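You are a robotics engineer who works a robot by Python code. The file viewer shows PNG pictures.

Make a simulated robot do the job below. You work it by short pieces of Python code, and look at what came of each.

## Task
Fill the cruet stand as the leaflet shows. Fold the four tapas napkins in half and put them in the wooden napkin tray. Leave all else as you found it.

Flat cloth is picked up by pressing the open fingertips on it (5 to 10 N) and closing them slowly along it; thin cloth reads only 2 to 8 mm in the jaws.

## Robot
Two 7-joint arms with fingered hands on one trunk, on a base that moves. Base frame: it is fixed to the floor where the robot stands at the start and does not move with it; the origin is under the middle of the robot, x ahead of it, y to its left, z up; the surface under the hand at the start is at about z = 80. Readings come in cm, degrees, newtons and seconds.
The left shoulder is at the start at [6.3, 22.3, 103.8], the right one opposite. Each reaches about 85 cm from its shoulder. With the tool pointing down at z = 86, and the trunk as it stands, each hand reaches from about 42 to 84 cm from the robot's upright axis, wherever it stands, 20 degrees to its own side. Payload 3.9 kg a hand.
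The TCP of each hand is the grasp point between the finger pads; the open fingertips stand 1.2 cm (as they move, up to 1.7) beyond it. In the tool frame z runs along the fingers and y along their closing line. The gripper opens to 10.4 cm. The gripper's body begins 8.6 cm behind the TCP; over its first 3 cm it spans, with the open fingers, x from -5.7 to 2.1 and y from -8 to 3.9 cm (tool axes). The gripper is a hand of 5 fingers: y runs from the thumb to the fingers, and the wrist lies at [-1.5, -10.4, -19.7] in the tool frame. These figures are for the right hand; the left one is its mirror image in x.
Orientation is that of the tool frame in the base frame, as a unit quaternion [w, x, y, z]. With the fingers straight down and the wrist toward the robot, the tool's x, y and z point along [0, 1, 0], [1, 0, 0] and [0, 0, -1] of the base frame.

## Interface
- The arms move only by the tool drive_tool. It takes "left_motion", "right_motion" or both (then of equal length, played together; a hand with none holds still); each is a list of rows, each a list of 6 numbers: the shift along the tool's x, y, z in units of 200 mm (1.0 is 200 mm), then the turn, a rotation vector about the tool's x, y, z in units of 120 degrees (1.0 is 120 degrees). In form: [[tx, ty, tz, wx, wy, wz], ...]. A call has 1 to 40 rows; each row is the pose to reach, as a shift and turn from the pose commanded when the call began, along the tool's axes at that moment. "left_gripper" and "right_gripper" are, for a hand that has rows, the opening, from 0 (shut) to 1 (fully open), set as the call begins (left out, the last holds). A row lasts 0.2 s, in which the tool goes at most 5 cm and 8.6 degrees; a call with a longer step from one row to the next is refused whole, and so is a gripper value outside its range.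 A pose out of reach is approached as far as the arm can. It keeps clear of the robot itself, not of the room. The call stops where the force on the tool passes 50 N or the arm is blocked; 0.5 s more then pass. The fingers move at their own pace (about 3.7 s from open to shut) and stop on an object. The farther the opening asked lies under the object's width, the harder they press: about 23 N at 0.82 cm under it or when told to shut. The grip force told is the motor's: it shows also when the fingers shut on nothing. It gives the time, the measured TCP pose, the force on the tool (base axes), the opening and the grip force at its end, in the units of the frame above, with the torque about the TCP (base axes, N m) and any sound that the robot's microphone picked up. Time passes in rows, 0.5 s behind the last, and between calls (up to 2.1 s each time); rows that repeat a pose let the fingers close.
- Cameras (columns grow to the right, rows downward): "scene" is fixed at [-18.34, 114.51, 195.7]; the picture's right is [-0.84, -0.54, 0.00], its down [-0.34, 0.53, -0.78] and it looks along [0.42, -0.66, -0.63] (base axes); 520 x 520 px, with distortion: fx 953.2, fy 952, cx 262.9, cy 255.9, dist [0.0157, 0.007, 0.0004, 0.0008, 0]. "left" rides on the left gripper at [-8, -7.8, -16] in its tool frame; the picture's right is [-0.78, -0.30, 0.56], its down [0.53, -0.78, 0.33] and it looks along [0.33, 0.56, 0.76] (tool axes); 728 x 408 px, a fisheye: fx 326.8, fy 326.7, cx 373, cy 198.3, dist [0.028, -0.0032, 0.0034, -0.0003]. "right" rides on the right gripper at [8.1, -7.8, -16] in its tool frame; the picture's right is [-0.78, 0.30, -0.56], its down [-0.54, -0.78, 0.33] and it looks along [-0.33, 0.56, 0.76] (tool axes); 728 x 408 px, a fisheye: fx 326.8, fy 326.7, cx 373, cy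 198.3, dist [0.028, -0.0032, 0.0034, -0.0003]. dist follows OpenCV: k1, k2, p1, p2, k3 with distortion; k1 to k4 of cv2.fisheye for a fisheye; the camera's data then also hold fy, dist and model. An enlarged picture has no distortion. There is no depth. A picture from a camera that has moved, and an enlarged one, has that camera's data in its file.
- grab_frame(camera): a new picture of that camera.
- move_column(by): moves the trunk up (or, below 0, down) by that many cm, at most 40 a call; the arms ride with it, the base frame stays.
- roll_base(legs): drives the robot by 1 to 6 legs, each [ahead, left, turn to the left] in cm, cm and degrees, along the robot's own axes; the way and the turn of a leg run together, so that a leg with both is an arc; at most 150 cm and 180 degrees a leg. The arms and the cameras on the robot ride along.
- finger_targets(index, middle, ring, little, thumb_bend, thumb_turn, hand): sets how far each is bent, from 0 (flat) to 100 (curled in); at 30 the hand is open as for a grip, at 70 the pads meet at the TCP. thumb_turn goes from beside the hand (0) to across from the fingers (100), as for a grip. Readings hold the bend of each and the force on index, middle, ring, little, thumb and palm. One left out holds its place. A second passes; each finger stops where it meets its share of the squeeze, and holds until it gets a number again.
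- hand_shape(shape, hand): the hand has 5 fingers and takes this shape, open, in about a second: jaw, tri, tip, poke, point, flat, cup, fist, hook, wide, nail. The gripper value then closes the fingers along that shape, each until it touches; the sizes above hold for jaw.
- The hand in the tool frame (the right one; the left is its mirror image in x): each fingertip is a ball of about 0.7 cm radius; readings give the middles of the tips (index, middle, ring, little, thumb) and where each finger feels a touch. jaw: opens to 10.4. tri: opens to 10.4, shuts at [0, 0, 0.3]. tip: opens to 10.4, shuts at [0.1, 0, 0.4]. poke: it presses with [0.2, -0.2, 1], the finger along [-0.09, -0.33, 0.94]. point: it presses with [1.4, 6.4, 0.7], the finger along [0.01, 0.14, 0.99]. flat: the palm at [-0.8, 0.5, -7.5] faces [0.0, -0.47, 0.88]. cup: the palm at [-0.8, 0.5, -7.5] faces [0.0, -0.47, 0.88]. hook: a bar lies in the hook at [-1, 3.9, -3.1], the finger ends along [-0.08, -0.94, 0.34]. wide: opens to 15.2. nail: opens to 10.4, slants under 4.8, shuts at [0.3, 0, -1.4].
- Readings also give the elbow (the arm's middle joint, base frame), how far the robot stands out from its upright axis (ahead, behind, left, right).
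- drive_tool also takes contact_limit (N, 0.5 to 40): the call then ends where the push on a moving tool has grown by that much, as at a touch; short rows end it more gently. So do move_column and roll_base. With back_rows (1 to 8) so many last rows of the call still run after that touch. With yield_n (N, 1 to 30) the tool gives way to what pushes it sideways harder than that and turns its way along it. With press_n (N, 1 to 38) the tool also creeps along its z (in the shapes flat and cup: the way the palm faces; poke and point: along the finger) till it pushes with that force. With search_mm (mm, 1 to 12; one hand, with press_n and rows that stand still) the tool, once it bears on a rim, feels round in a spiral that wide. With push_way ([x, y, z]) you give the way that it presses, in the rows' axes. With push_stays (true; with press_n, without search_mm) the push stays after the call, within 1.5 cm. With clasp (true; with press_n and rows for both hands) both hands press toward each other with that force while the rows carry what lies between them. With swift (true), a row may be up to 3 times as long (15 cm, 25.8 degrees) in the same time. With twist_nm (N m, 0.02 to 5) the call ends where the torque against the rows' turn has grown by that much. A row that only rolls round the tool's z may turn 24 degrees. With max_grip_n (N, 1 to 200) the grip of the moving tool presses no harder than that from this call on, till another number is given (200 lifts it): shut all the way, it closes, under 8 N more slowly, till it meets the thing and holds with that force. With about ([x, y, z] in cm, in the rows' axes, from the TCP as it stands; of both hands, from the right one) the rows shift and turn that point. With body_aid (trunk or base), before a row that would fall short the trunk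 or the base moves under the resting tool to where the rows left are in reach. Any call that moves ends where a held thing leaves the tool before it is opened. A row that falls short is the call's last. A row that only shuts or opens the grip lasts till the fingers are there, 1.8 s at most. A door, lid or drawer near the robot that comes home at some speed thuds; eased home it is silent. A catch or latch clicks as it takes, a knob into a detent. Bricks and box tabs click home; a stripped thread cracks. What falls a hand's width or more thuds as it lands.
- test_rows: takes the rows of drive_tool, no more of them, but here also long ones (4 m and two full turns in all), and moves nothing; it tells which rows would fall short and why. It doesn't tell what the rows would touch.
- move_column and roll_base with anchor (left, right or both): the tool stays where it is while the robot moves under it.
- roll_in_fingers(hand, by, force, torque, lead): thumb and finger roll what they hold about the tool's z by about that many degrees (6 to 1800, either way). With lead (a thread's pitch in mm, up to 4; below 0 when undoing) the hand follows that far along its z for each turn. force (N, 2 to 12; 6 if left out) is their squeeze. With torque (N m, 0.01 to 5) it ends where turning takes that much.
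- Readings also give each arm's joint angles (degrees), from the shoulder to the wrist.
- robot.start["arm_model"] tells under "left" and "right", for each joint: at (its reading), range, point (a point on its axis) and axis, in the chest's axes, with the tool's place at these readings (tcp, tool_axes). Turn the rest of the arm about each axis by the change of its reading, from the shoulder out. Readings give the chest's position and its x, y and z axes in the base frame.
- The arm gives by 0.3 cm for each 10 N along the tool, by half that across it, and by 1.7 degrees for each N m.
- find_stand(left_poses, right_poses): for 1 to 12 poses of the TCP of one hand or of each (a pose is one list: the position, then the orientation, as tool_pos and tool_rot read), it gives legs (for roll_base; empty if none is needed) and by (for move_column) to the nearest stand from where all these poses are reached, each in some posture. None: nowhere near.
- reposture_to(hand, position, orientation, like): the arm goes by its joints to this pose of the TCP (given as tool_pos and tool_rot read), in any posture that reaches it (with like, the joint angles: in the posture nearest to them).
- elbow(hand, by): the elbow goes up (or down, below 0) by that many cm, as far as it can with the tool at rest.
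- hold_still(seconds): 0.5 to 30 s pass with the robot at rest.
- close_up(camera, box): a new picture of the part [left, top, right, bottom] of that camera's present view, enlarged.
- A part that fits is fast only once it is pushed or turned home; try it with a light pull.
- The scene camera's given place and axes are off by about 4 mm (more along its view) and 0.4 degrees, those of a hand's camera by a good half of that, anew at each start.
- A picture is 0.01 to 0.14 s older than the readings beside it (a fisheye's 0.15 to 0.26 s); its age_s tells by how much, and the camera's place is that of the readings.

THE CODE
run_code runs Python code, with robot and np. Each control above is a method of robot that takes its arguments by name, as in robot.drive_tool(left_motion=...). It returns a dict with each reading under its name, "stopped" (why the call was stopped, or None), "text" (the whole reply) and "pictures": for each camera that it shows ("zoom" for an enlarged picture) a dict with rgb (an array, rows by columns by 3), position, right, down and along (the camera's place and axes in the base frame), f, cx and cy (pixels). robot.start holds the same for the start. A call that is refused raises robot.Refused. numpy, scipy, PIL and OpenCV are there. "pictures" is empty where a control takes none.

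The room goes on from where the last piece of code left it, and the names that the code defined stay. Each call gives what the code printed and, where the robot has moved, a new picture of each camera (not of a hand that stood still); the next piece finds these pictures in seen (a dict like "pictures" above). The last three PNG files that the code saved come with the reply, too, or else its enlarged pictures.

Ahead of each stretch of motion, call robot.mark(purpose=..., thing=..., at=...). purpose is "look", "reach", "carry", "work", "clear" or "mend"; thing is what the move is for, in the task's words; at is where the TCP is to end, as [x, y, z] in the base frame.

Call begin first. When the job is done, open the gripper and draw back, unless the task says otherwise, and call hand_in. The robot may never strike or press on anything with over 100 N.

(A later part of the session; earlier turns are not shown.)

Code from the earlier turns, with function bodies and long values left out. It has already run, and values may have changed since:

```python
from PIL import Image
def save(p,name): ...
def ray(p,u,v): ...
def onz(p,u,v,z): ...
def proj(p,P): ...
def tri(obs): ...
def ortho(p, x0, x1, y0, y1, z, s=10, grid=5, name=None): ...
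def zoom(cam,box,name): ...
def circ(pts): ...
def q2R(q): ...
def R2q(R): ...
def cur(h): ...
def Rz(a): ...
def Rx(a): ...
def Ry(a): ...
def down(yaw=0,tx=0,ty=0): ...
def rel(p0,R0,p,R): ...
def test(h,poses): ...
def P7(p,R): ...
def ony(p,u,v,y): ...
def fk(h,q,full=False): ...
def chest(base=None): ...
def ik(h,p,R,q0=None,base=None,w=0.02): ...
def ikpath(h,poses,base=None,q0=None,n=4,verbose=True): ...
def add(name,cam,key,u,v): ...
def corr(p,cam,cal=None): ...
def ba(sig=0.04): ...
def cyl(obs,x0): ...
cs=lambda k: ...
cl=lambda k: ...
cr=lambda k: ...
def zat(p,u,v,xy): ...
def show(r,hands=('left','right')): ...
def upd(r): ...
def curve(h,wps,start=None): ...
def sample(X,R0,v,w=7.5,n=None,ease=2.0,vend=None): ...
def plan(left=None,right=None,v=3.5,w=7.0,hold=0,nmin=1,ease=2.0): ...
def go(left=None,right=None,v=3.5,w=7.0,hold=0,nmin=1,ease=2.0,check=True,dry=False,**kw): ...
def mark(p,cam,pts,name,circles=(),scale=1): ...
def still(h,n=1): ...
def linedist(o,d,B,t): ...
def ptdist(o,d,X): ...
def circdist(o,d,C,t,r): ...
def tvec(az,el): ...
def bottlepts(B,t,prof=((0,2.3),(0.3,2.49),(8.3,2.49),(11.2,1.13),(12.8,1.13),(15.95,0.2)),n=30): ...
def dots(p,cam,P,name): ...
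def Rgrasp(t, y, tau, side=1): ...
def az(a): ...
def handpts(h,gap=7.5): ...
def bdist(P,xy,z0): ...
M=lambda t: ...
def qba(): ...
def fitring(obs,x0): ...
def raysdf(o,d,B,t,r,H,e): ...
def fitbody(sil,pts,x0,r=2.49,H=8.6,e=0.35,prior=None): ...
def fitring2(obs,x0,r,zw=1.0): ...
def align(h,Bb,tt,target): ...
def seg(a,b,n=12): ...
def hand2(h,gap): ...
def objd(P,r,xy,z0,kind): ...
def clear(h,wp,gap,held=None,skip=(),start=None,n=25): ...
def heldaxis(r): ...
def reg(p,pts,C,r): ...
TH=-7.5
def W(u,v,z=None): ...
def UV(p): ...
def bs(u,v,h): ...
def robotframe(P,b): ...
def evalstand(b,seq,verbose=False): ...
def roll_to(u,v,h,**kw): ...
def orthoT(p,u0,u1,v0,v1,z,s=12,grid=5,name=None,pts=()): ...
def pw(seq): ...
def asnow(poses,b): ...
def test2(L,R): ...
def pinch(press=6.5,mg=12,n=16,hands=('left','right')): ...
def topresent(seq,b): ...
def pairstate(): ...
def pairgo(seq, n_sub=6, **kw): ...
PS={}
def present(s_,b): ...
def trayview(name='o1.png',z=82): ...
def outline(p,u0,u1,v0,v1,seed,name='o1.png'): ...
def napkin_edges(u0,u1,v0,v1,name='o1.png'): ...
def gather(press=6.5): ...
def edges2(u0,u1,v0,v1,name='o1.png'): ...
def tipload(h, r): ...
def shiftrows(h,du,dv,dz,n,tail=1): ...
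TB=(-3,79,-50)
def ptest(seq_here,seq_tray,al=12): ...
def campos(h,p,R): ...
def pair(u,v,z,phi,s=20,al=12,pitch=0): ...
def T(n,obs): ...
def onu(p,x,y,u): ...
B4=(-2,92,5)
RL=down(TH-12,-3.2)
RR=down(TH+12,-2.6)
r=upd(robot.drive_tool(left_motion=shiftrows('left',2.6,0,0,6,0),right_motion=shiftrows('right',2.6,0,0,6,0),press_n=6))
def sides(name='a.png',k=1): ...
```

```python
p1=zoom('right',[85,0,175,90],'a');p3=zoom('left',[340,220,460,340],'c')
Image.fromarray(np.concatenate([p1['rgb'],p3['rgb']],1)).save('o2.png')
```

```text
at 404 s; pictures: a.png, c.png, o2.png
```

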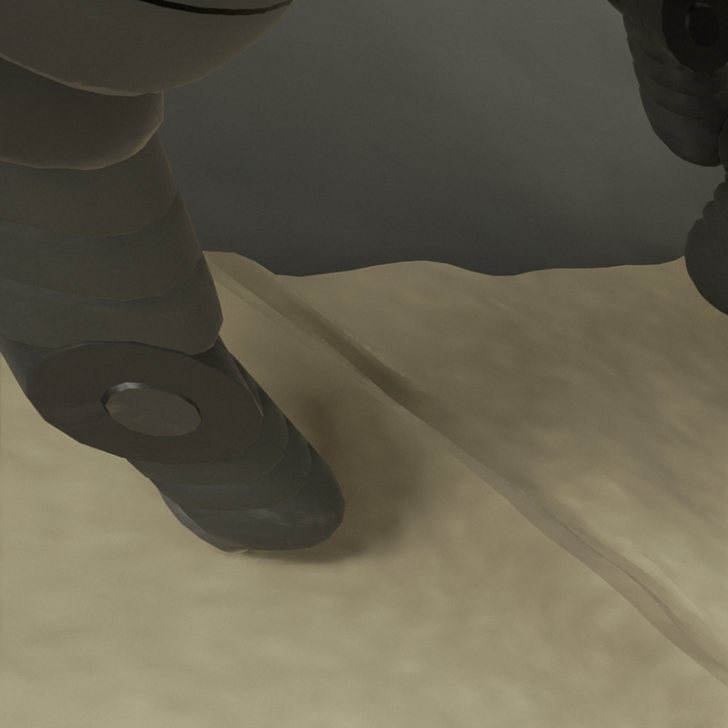

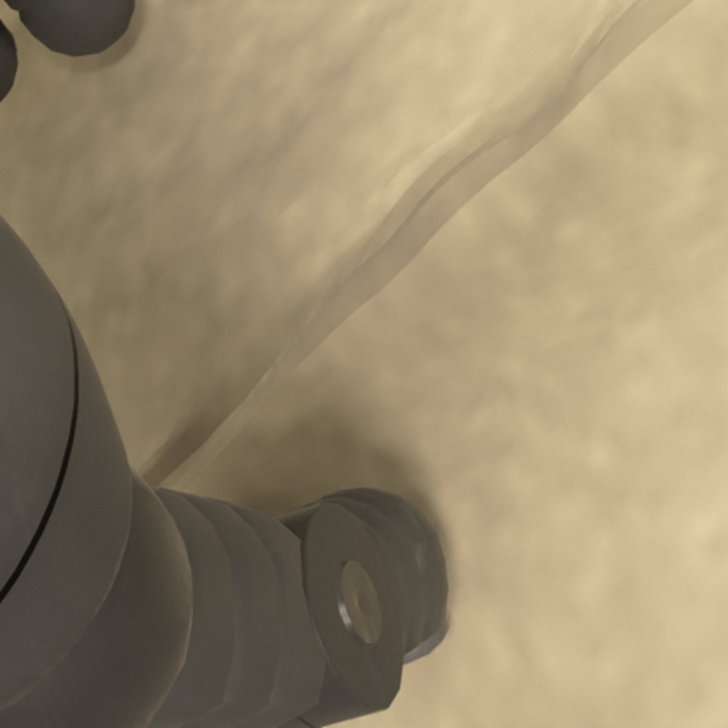

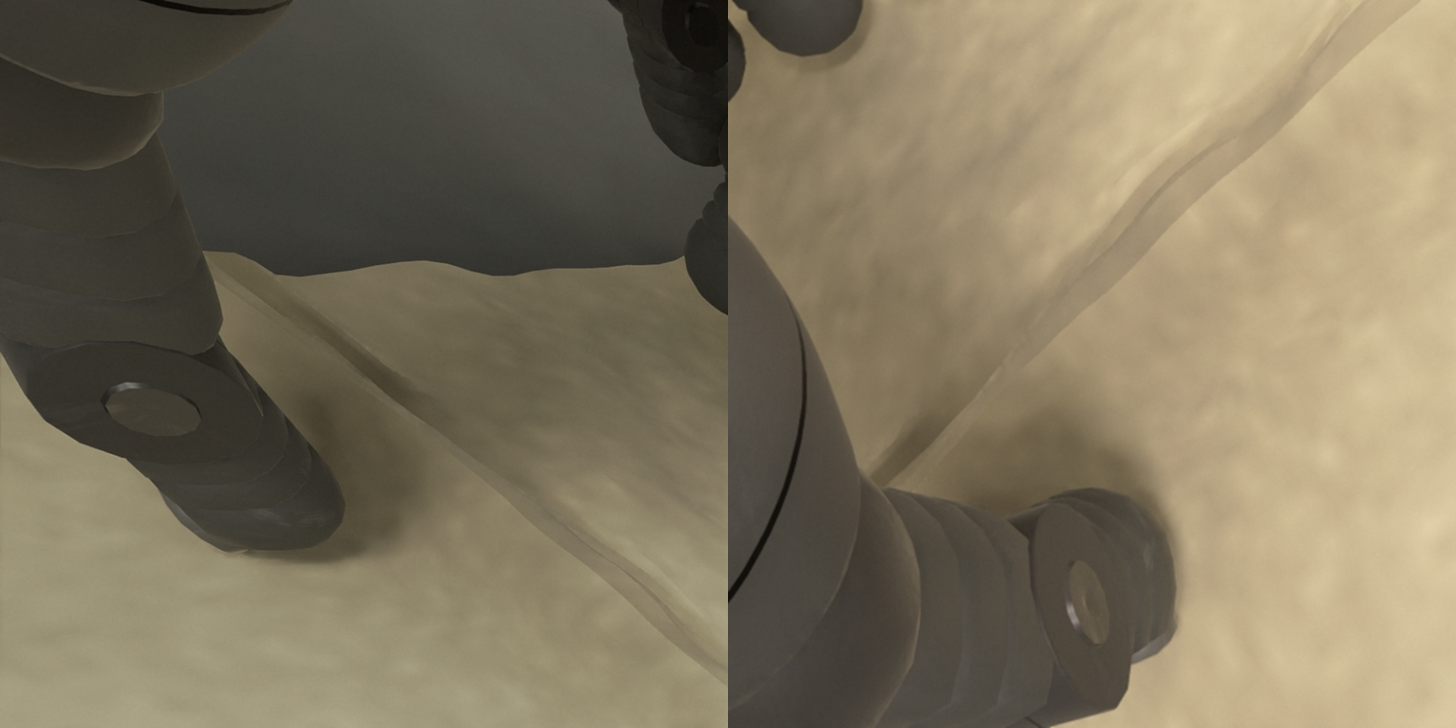

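```python
robot.mark(purpose="work",thing="pinch the white napkin's ridge",at=[float(x) for x in W(69.7,102.2,81.3)])
r=upd(robot.drive_tool(left_motion=[[0,0,0.08/20,1.5/120,0,0]]+[[0,0,0.15/20,2.9/120,0,0]]*3,right_motion=[[0,0,0.08/20,1.4/120,0,0]]+[[0,0,0.15/20,2.7/120,0,0]]*3,press_n=6));show(r);print([tipload(h,r) for h in('left','right')])
r=upd(robot.drive_tool(left_motion=shiftrows('left',-1.0,0.2,0,5,1),right_motion=shiftrows('right',-0.3,-0.05,0,5,1),left_gripper=0.27,right_gripper=0.27,max_grip_n=20));show(r);print([tipload(h,r) for h in('left','right')])
sides();edges2(50,86,83,121)
```

```text
t 405.3 stopped: None
  left [84.71, 101.45, 81.26] yaw -19.6 z [ 0.01 -0.   -1.  ] F [-0.2, 0.1, 6.1] gap 5.95 grip 0.1 ff [0.0, 0.0, 0.1, 0.0, 0.4, 0.1] q [82.6, 15.7, -52.0, 52.6, 48.9, -66.2, 10.2]
  right [81.9, 82.79, 81.25] yaw 4.2 z [ 0. -0. -1.] F [-0.5, 0.9, 5.3] gap 5.77 grip 0.1 ff [0.0, 0.1, 0.1, 0.0, 0.0, 0.1] q [104.7, 12.3, -104.8, 57.1, -106.4, 52.6, -131.7]
[(0.2078728846379004, 6.1), (0.07864023455254705, 5.3)]
t 407.6 stopped: stopped in row 6 (left hand): the held thing left the tool; the commanded pose is now the measured one
  left [83.87, 101.79, 81.27] yaw -19.5 z [ 0.01 -0.   -1.  ] F [1.6, 0.2, 2.3] gap 3.13 grip 0.1 ff [0.0, 0.0, 0.1, 0.0, 0.0, 0.1] q [81.3, 17.7, -51.9, 57.3, 48.5, -67.6, 12.1]
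  right [81.78, 82.69, 81.26] yaw 4.1 z [ 0.01 -0.   -1.  ] F [1.7, 0.7, 2.9] gap 3.04 grip 0.0 ff [0.0, 0.2, 0.0, 0.1, 0.0, 0.0] q [105.0, 13.0, -105.0, 58.7, -107.0, 52.6, -130.6]
[(0.036404218101854166, 2.3), (0.08708388772286457, 2.9)]
at 408 s; pictures: scene, right, left, a.png, o1.png
```

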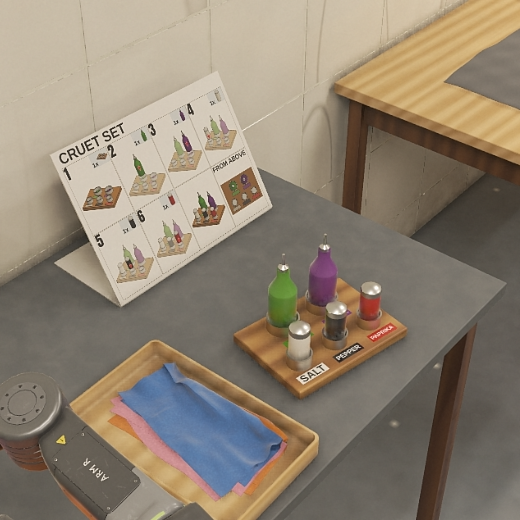

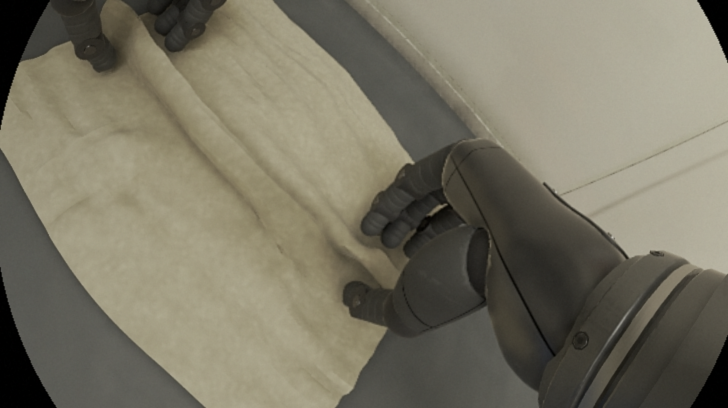

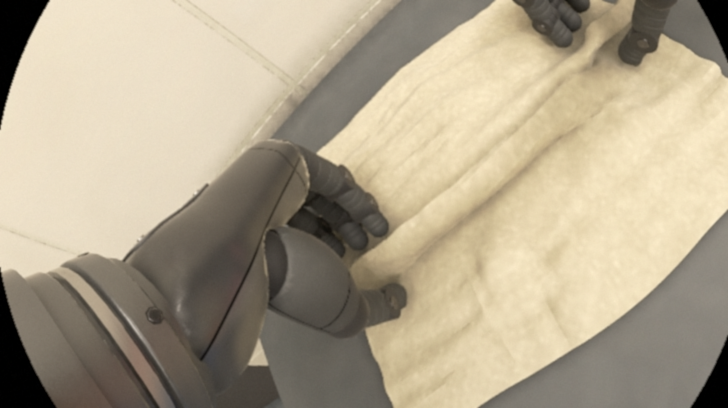

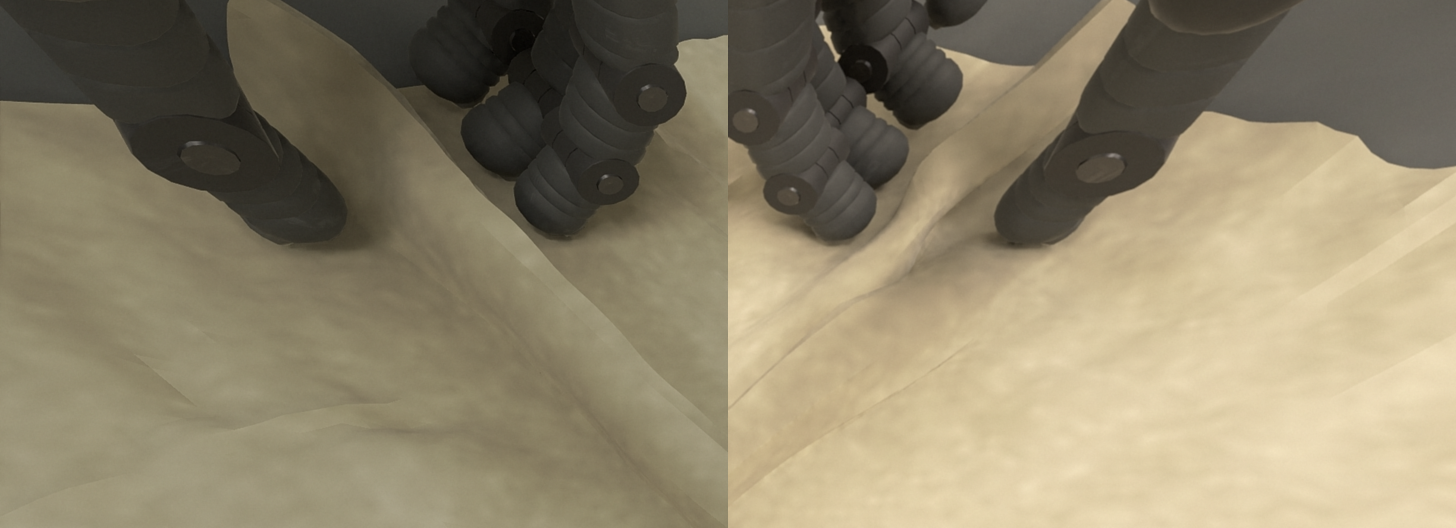

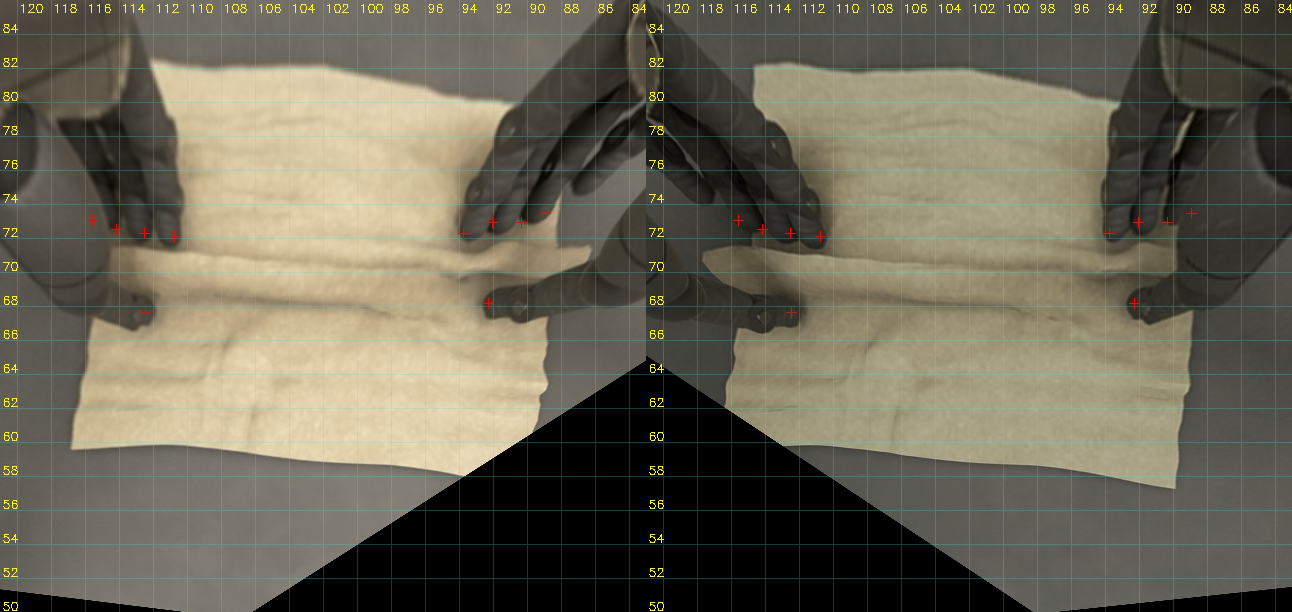

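```python
r=upd(robot.drive_tool(left_motion=[[0,0,-0.08/20,3.0/120,0,0]]*2,right_motion=[[0,0,-0.05/20,-3.5/120,0,0]]*2,press_n=4));print([tipload(h,r) for h in('left','right')])
r=upd(robot.drive_tool(left_motion=[[0]*6]*2,right_motion=[[0]*6]*2,left_gripper=0,right_gripper=0,max_grip_n=14));show(r)
sides();edges2(50,86,83,121)
```

```text
[(-0.08435814722994282, 3.7), (0.18758479774419687, 5.8)]
t 411.5 stopped: None
  left [83.8, 101.86, 81.34] yaw -19.5 z [-0.04  0.02 -1.  ] F [1.8, 1.1, 4.0] gap 0.03 grip 14.5 ff [0.1, 0.0, 0.0, 0.1, 0.1, 0.0] q [83.0, 15.9, -52.1, 53.0, 49.6, -69.6, 10.2]
  right [81.68, 82.76, 81.33] yaw 4.2 z [ 0.07  0.01 -1.  ] F [-1.9, 0.9, 4.3] gap 0.0 grip 13.9 ff [0.1, 0.0, 0.1, 0.0, 0.2, 0.0] q [105.4, 14.7, -106.3, 63.2, -112.3, 50.3, -124.6]
at 412 s; pictures: scene, right, left, a.png, o1.png
```

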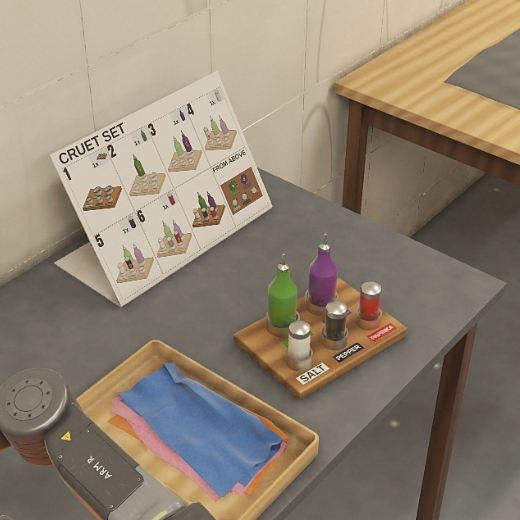

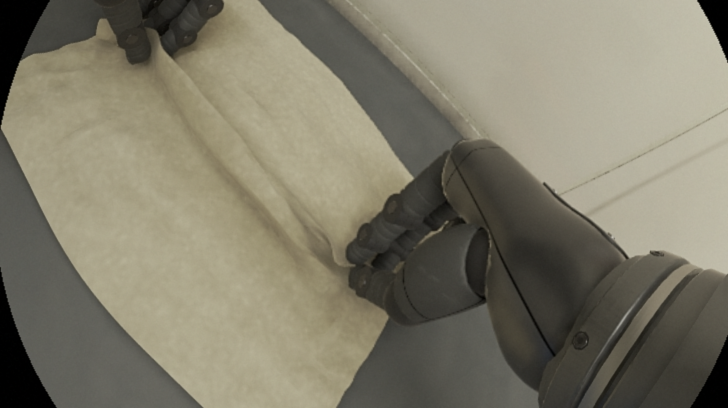

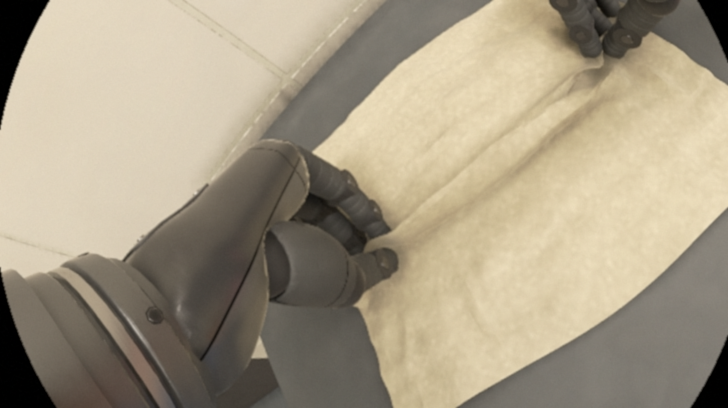

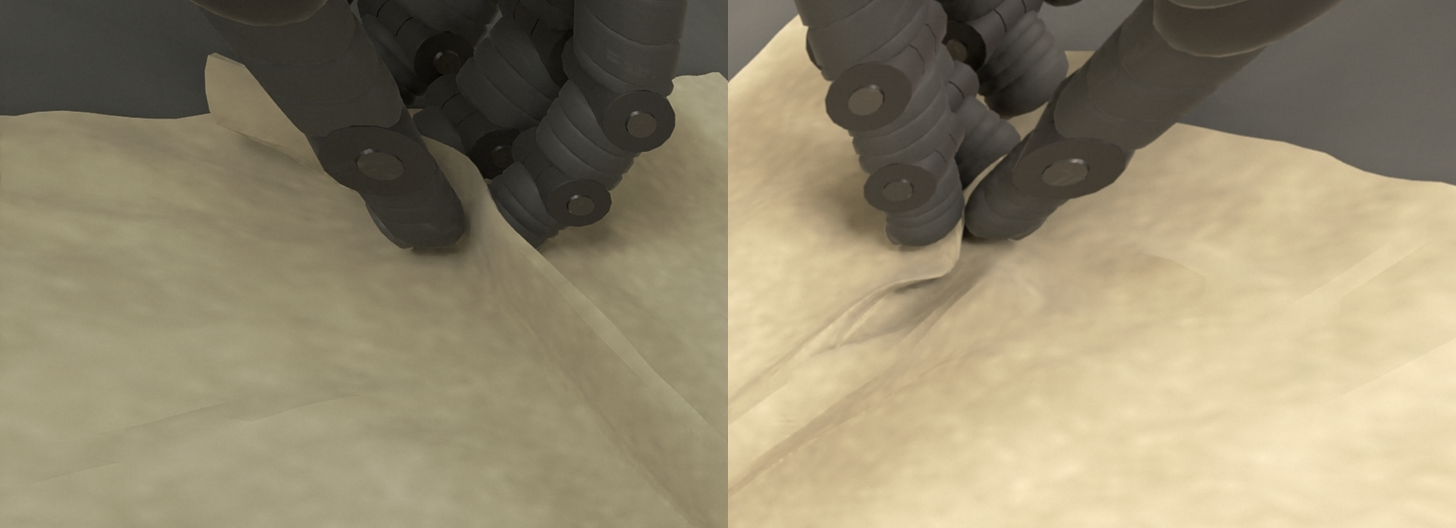

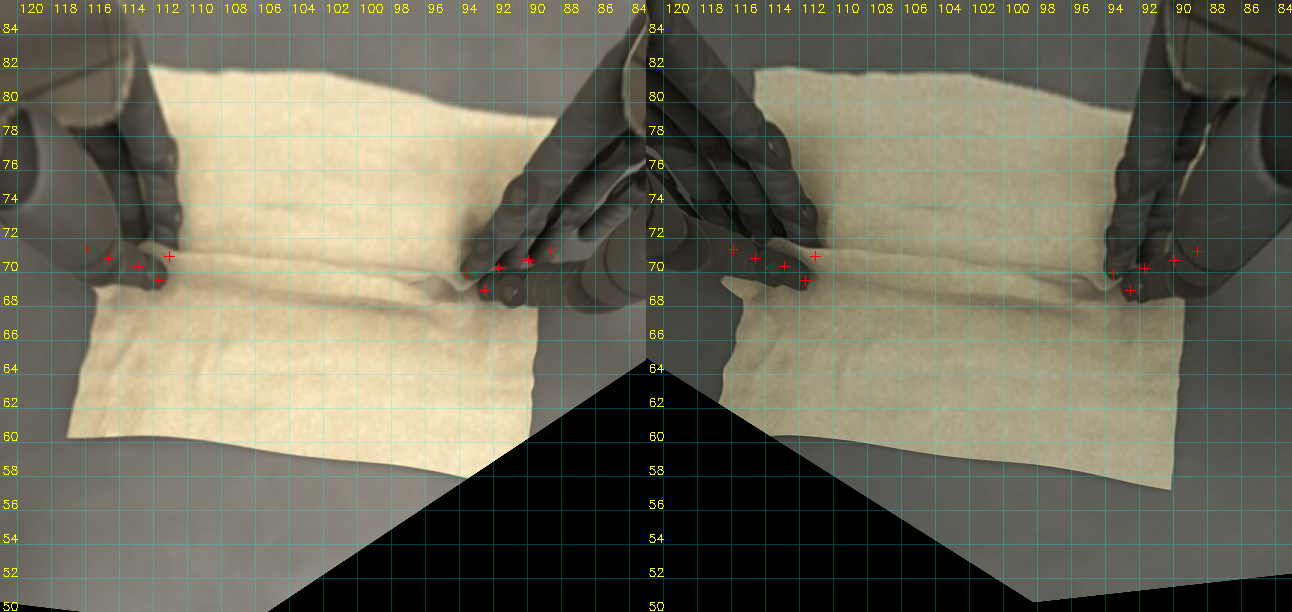

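```python
robot.mark(purpose="work",thing="lift the white napkin by its middle so it folds in half",at=[float(x) for x in W(69,102.2,94)])
r=upd(robot.drive_tool(left_motion=shiftrows('left',0,0,3.0,5,0),right_motion=shiftrows('right',0,0,3.0,5,0)));show(r)
sides();edges2(50,86,83,121)
```

```text
t 413.1 stopped: None
  left [83.77, 101.8, 84.22] yaw -19.6 z [-0.04  0.01 -1.  ] F [-0.4, -1.0, 0.1] gap 0.0 grip 14.0 ff [0.0, 0.0, 0.0, 0.0, 0.0, 0.0] q [85.5, 15.9, -51.2, 53.7, 50.2, -72.7, 10.3]
  right [81.73, 82.75, 84.19] yaw 4.1 z [ 0.07  0.   -1.  ] F [0.3, 2.2, 0.4] gap 0.0 grip 14.2 ff [0.1, 0.0, 0.1, 0.1, 0.1, 0.0] q [107.9, 15.2, -105.1, 63.9, -110.4, 52.6, -126.1]
at 413 s; pictures: scene, right, left, a.png, o1.png
```

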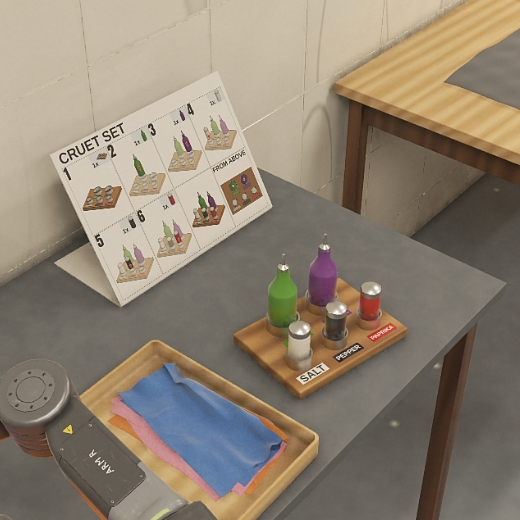

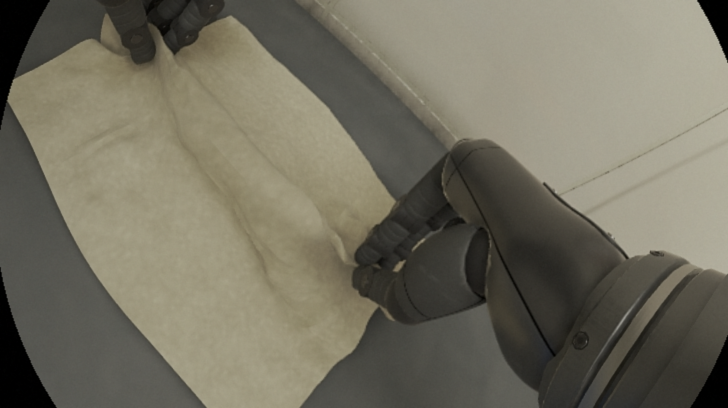

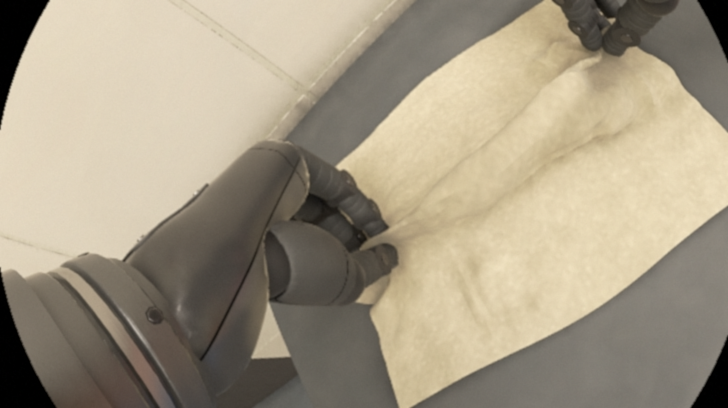

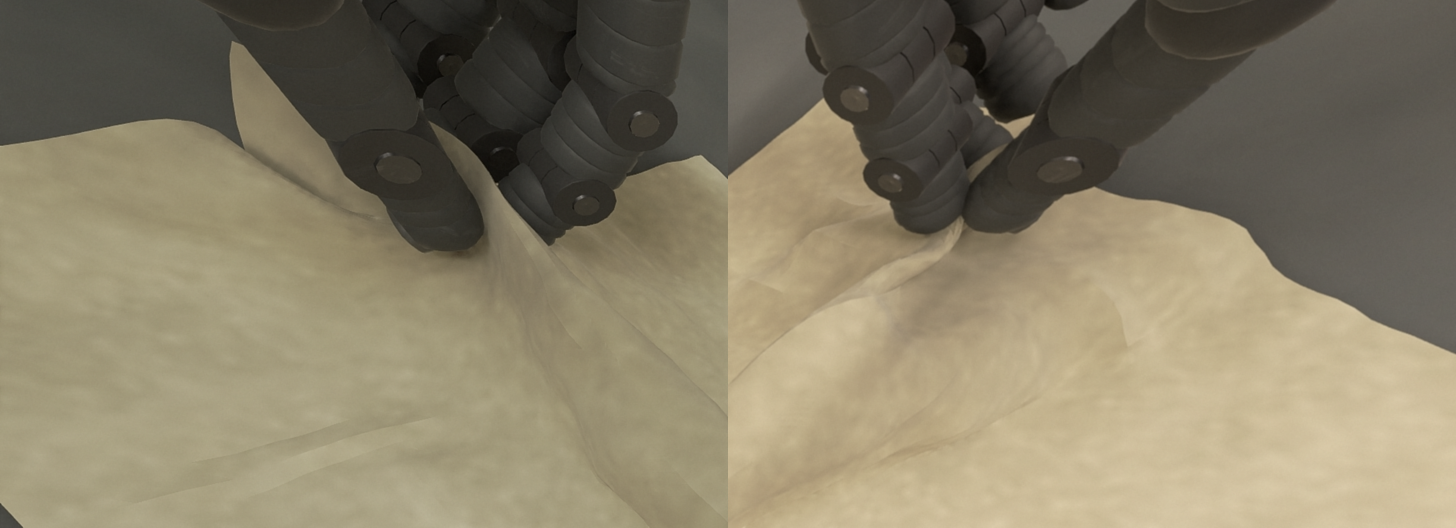

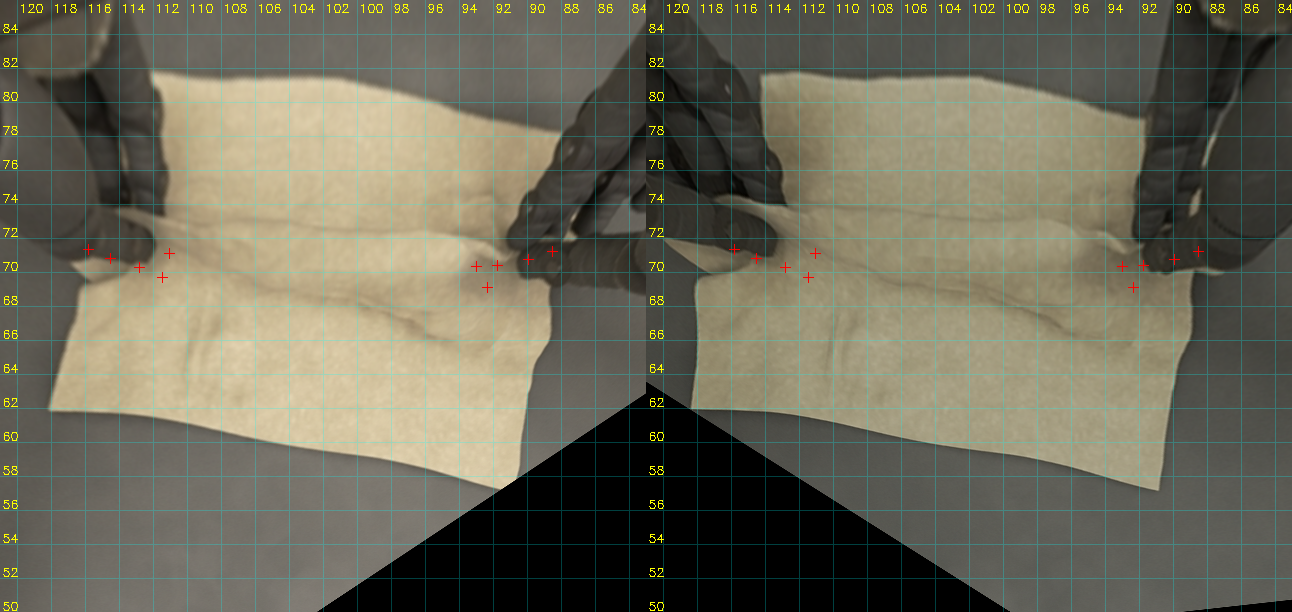

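```python
robot.mark(purpose="mend",thing="pinch the white napkin's right end on the middle line",at=[float(x) for x in W(67.8,92.8,84.2)])
RR=down(TH+12,-0.3)
r=go(right=[(W(69.9,93.0,83.6),cur('right')[1])],v=0.5,ease=0.5,nmin=2)
r=go(right=[(W(69.7,93.0,83.9),RR),(W(68.2,92.9,84.6),RR)],v=0.4,ease=1,nmin=6,right_gripper=0.45)
sides();edges2(50,86,83,121)
```

```text
t 414.0 stopped: None
  right [81.42, 83.02, 83.58] yaw 4.2 z [ 0.07  0.   -1.  ] F [0.3, 1.6, 0.7] gap 0.0 grip 14.4 ff [0.0, 0.0, 0.0, 0.1, 0.1, 0.0] q [107.6, 15.2, -105.5, 64.9, -111.3, 52.4, -124.7]
t 415.9 stopped: None
  right [79.75, 83.23, 84.62] yaw 4.5 z [ 0.01  0.   -1.  ] F [0.0, 0.6, 0.5] gap 4.56 grip 0.0 ff [0.1, 0.1, 0.0, 0.0, 0.1, 0.0] q [109.0, 15.7, -104.3, 66.3, -106.9, 56.3, -127.3]
at 416 s; pictures: scene, right, a.png, o1.png
```

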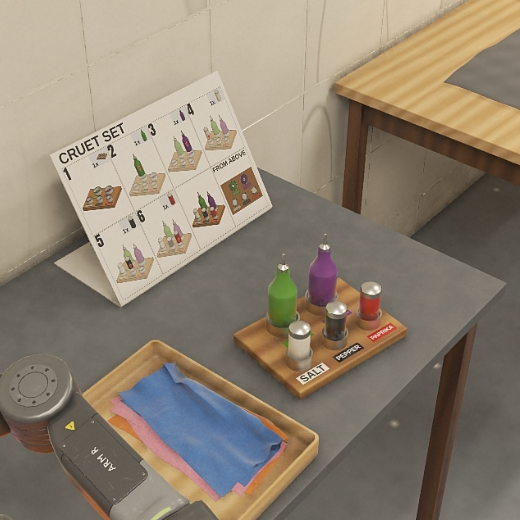

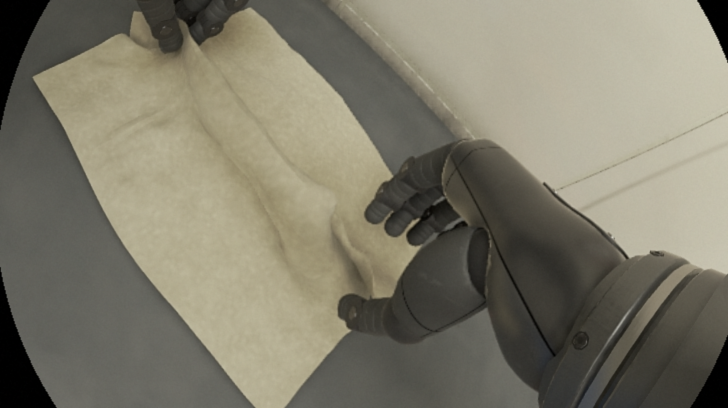

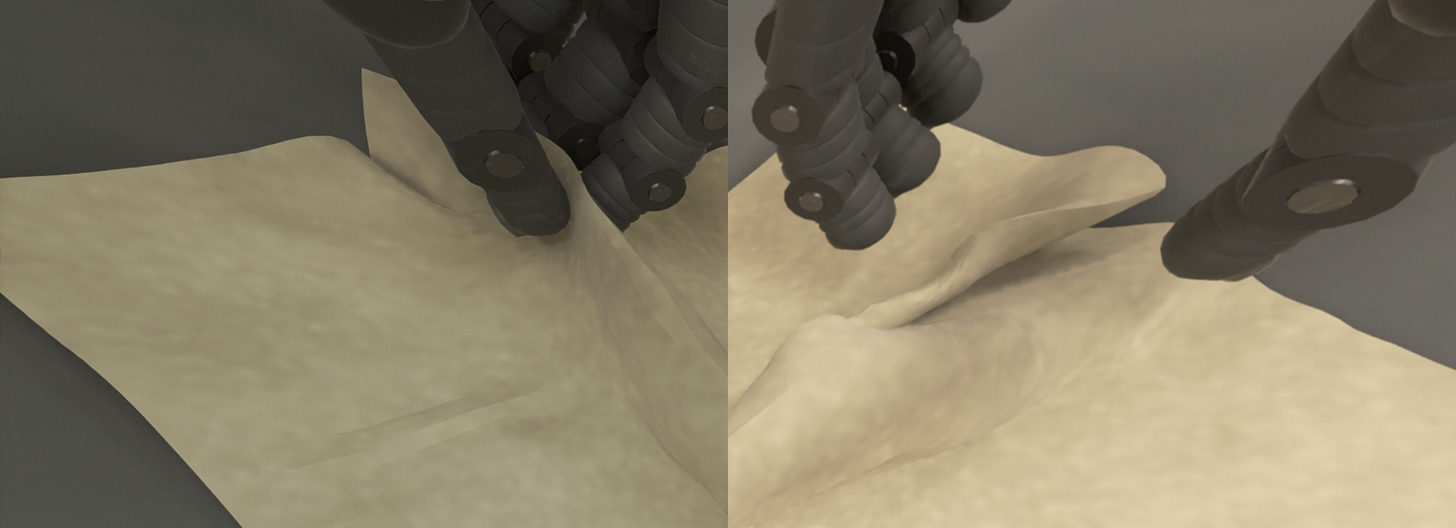

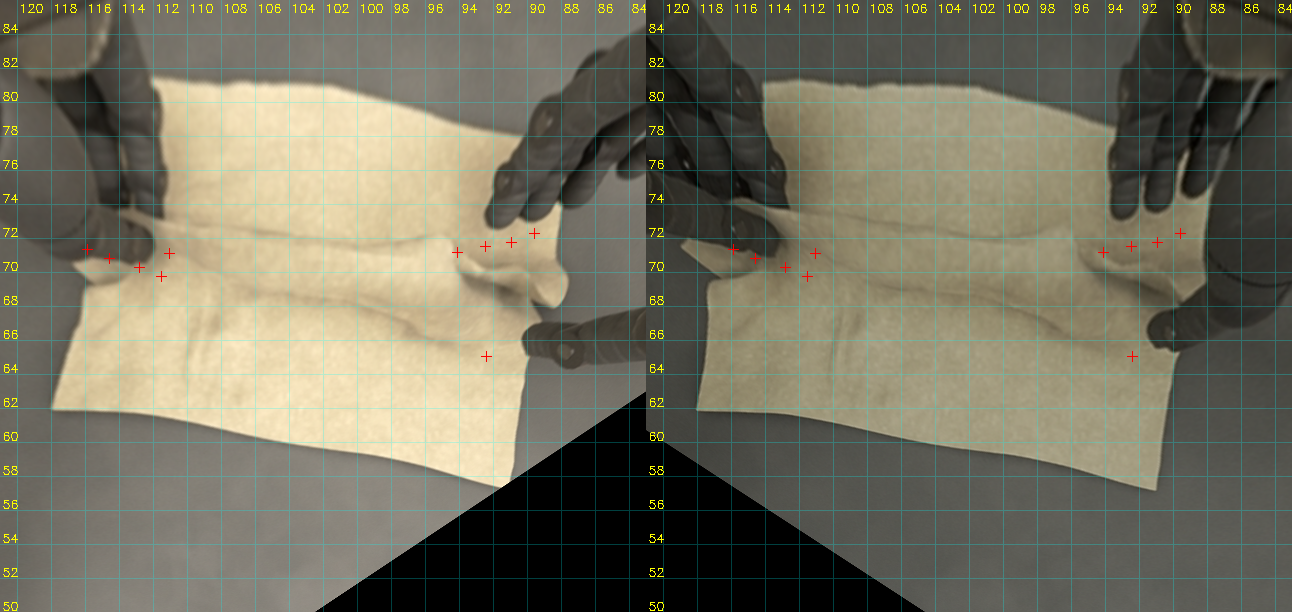

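```python
A=corr(zoom('left',[500,10,640,130],'a'),'left');B=corr(zoom('right',[260,140,400,300],'b'),'right')
```

```text
at 416 s; pictures: a.png, b.png
```

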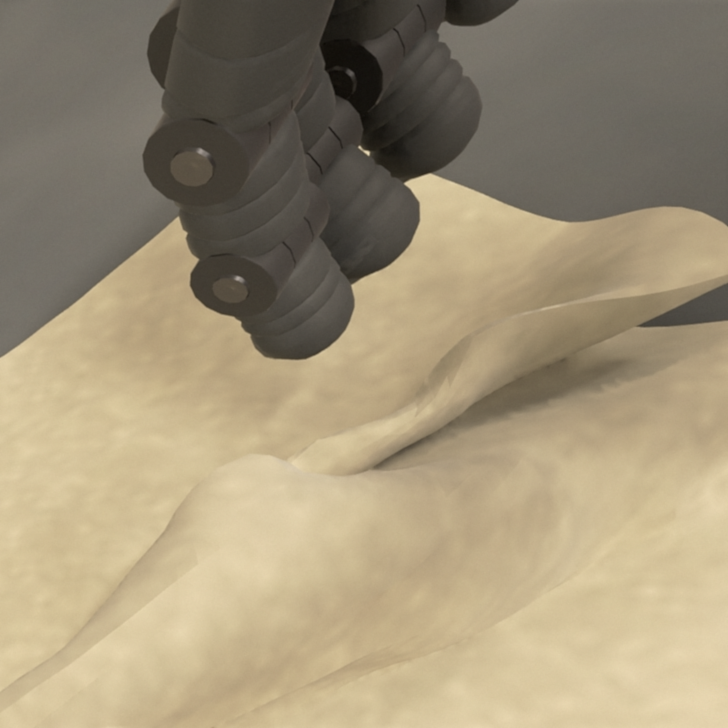

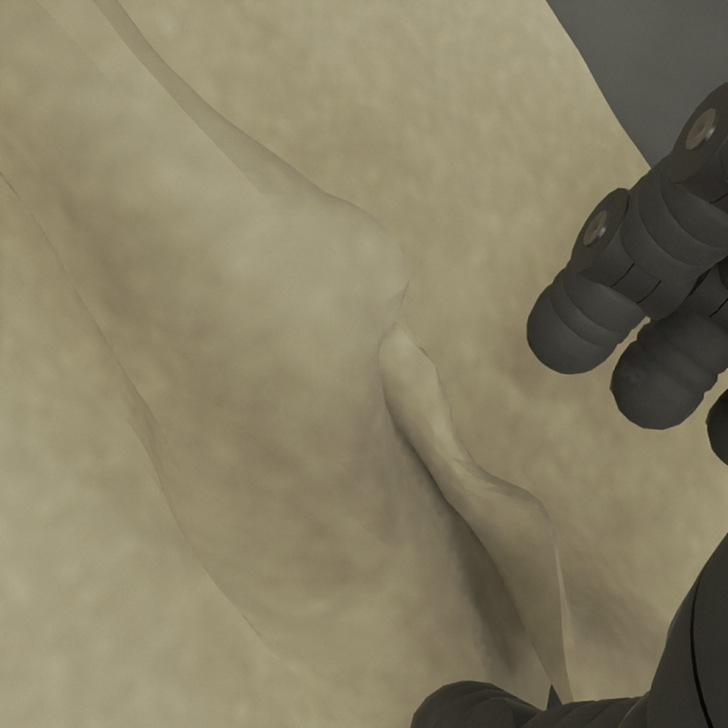

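```python
T('dome far top',[(A,250,455),(B,400,265)]);T('junction',[(A,292,460),(B,397,322)]);T('shoulder',[(A,165,532),(B,335,197)]);T('line end',[(A,197,565),(B,262,192)]);T('nose',[(A,430,385),(B,470,465)]);T('nose2',[(A,500,320),(B,545,505)]);T('near foot',[(A,470,637),(B,165,490)])
```

```text
dome far top [69.69 96.76] 84.3 [0. 0.]
junction [69.44 96.15] 83.6 [0.01 0.01]
shoulder [70.34 98.01] 83.4 [0.08 0.08]
line end [68.7  98.85] 84.8 [0.04 0.04]
nose [68.99 93.8 ] 82.9 [0.07 0.07]
nose2 [68.93 92.7 ] 83.4 [0.06 0.06]
near foot [65.49 97.12] 83.1 [0.04 0.04]
at 416 s; pictures: none, as the robot has not moved
```

```python
RL=down(TH-13,0,-8);RR=down(TH+13,0,8)
pL=cur('left')[0].copy();pR=W(68.0,97.0,82.7)
a=campos('left',pL,RL);b=campos('right',pR,RR);print(np.linalg.norm(a-b))
robot.mark(purpose="reach",thing="white napkin's raised fold",at=[float(x) for x in pR])
r=go(left=[(pL,RL)],right=[(W(68.0,94.5,86.2),RR),(W(68.0,96.8,85.8),RR),(pR,RR)],v=1.2,w=3,ease=1.5,right_gripper=0.6)
p1=zoom('left',[500,30,680,180],'a')
robot.mark(purpose="work",thing="pinch the white napkin's fold",at=[float(x) for x in pR])
r=upd(robot.drive_tool(right_motion=[[0]*6]*2,right_gripper=0,max_grip_n=14));show(r)
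p1=zoom('left',[500,30,680,180],'b')
edges2(50,86,83,121)
```

```text
7.587574102372289
t 418.5 stopped: None
  left [83.84, 101.85, 84.11] yaw -20.5 z [-0.05 -0.13 -0.99] F [-0.3, 0.7, 0.3] gap 0.0 grip 13.7 ff [0.0, 0.0, 0.1, 0.0, 0.0, 0.0] q [83.3, 17.3, -46.5, 52.8, 55.9, -70.1, 7.4]
  right [80.05, 87.28, 82.66] yaw 5.5 z [-0.02  0.14 -0.99] F [-0.2, 0.6, 0.6] gap 6.29 grip 0.0 ff [0.0, 0.0, 0.0, 0.1, 0.1, 0.0] q [104.8, 13.0, -101.4, 62.0, -104.4, 51.4, -127.6]
t 421.4 stopped: None
  left [83.84, 101.83, 84.11] yaw -20.5 z [-0.05 -0.13 -0.99] F [-0.4, 0.4, 0.1] gap 0.0 grip 14.0 ff [0.1, 0.0, 0.0, 0.0, 0.0, 0.0] q [83.3, 17.3, -46.5, 52.9, 55.9, -70.1, 7.4]
  right [80.06, 87.28, 82.66] yaw 5.5 z [-0.02  0.14 -0.99] F [-0.1, 0.9, 0.7] gap 0.0 grip 13.8 ff [0.0, 0.0, 0.0, 0.0, 0.0, 0.0] q [104.8, 13.0, -101.4, 62.0, -104.4, 51.4, -127.6]
at 422 s; pictures: scene, right, left, a.png, b.png, o1.png
```

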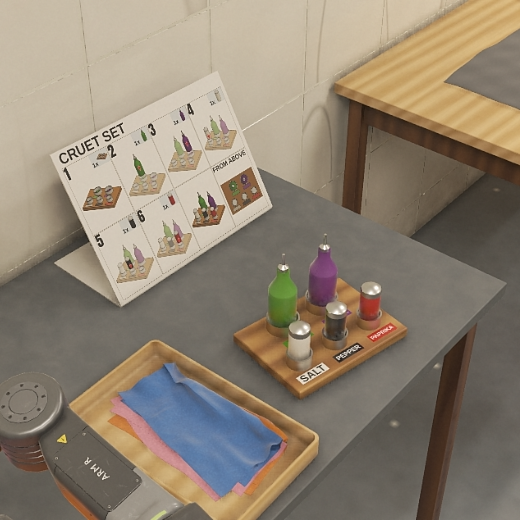

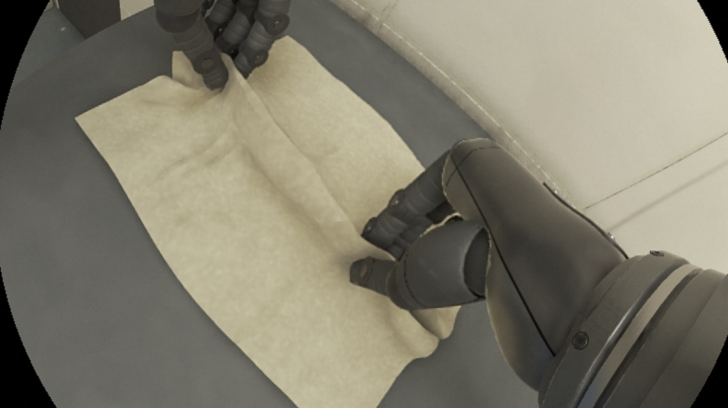

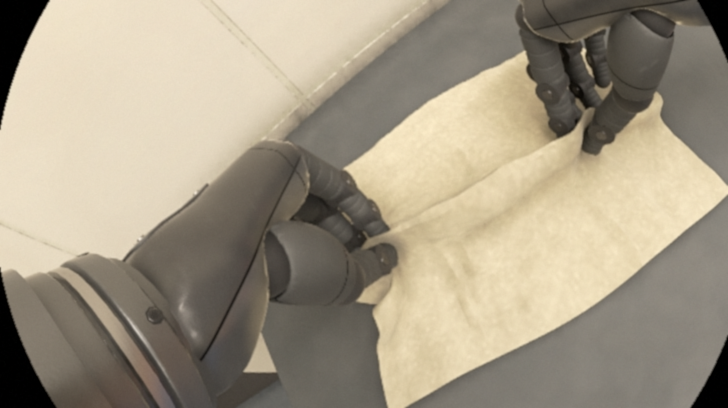

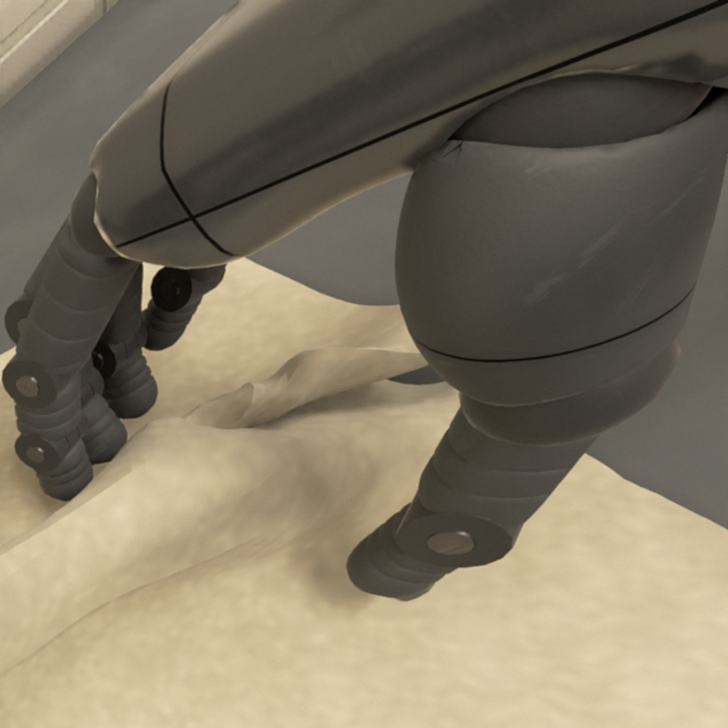

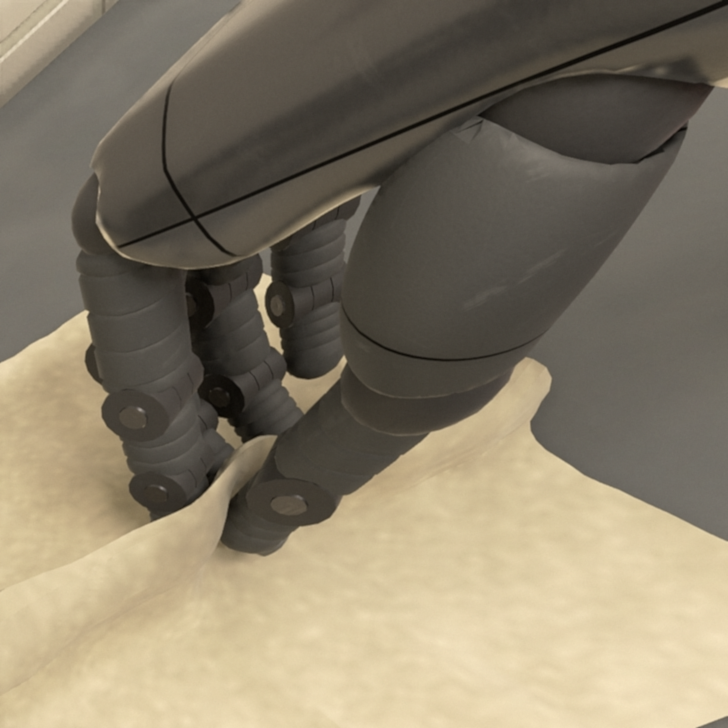

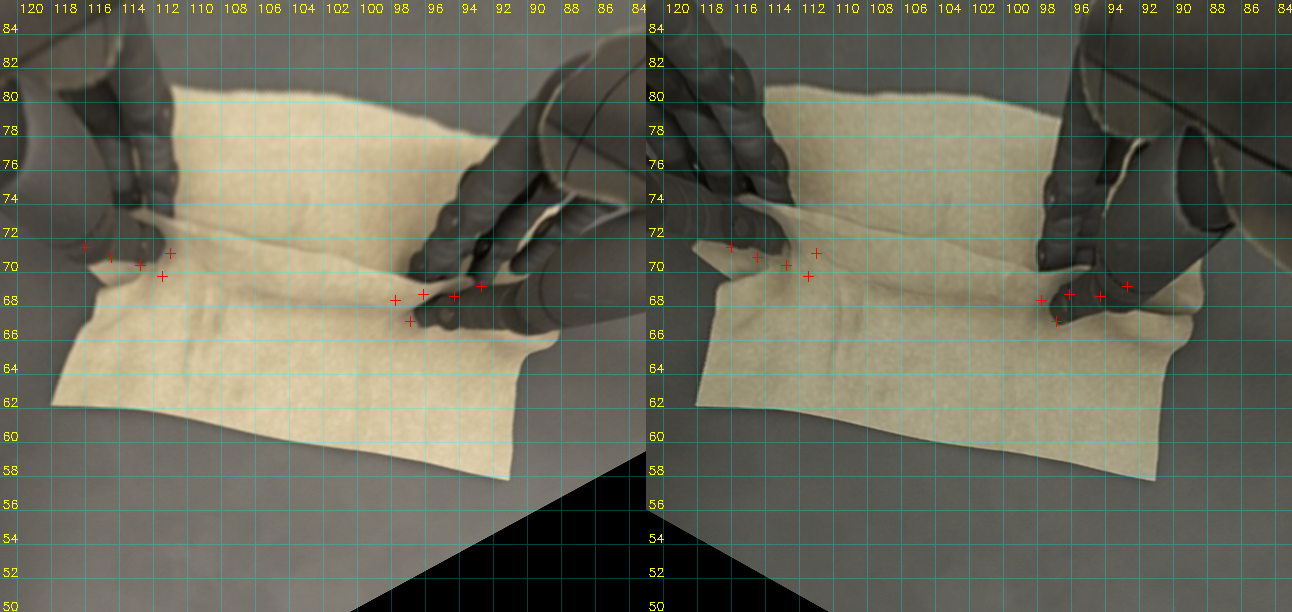

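```python
PS['lean']=8;PS['tail']=[13,0];S=15.0
robot.mark(purpose="work",thing="lift the white napkin by its middle so it folds in half",at=[float(x) for x in W(68,104.4,95)])
print(pairstate())
L,R=pw([(69.2,104.4,87,-6,S,13),(69.0,104.4,91,-6,S,13),(67.5,104.4,95.5,-6,S,13)])
r=go(left=L,right=R,v=1.3,ease=2)
p1=zoom('left',[380,20,700,340],'a');p2=zoom('right',[100,20,460,380],'b')
pp=present((40.2,51.5,98,-89,S,13),TB);print(np.round(pp,1));pairgo([(62,106,97,-15,S,13),pp],v=2.4,w=5,ease=3,dry=True)
```

```text
(np.float64(68.90700228421679), np.float64(104.44269031963387), np.float64(83.38499999999999), np.float64(-7.0631501097351475), np.float64(15.102761336921137))
t 424.8 stopped: None
  left [82.23, 102.06, 95.53] yaw -26.4 z [-0.06 -0.12 -0.99] F [-0.1, 0.7, 0.0] gap 0.0 grip 14.1 ff [0.1, 0.1, 0.0, 0.0, 0.0, 0.0] q [93.6, 17.2, -42.9, 52.4, 60.8, -81.7, 2.5]
  right [78.78, 87.42, 95.49] yaw -0.6 z [ 0.    0.14 -0.99] F [-0.2, 0.6, 0.2] gap 0.0 grip 13.6 ff [0.0, 0.0, 0.1, 0.0, 0.0, 0.0] q [116.4, 13.0, -96.9, 63.7, -99.4, 64.5, -123.9]
[ 45.2 111.6  98.  -34.   15.   13. ]
15 rows every row is in reach
left fingertips at the last pose, as now bent (base frame): [[64.7, 108.9, 97.8], [65.3, 110.8, 97.4], [66.9, 111.7, 97.5], [68.3, 112.5, 98.7], [64.1, 110.2, 97.8]]
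right fingertips at the last pose, as now bent (base frame): [[55.2, 99.5, 97.5], [54.4, 98.0, 97.3], [53.1, 96.7, 97.5], [52.5, 95.1, 98.5], [53.7, 99.7, 97.6]]
at 425 s; pictures: scene, right, left, a.png, b.png
```

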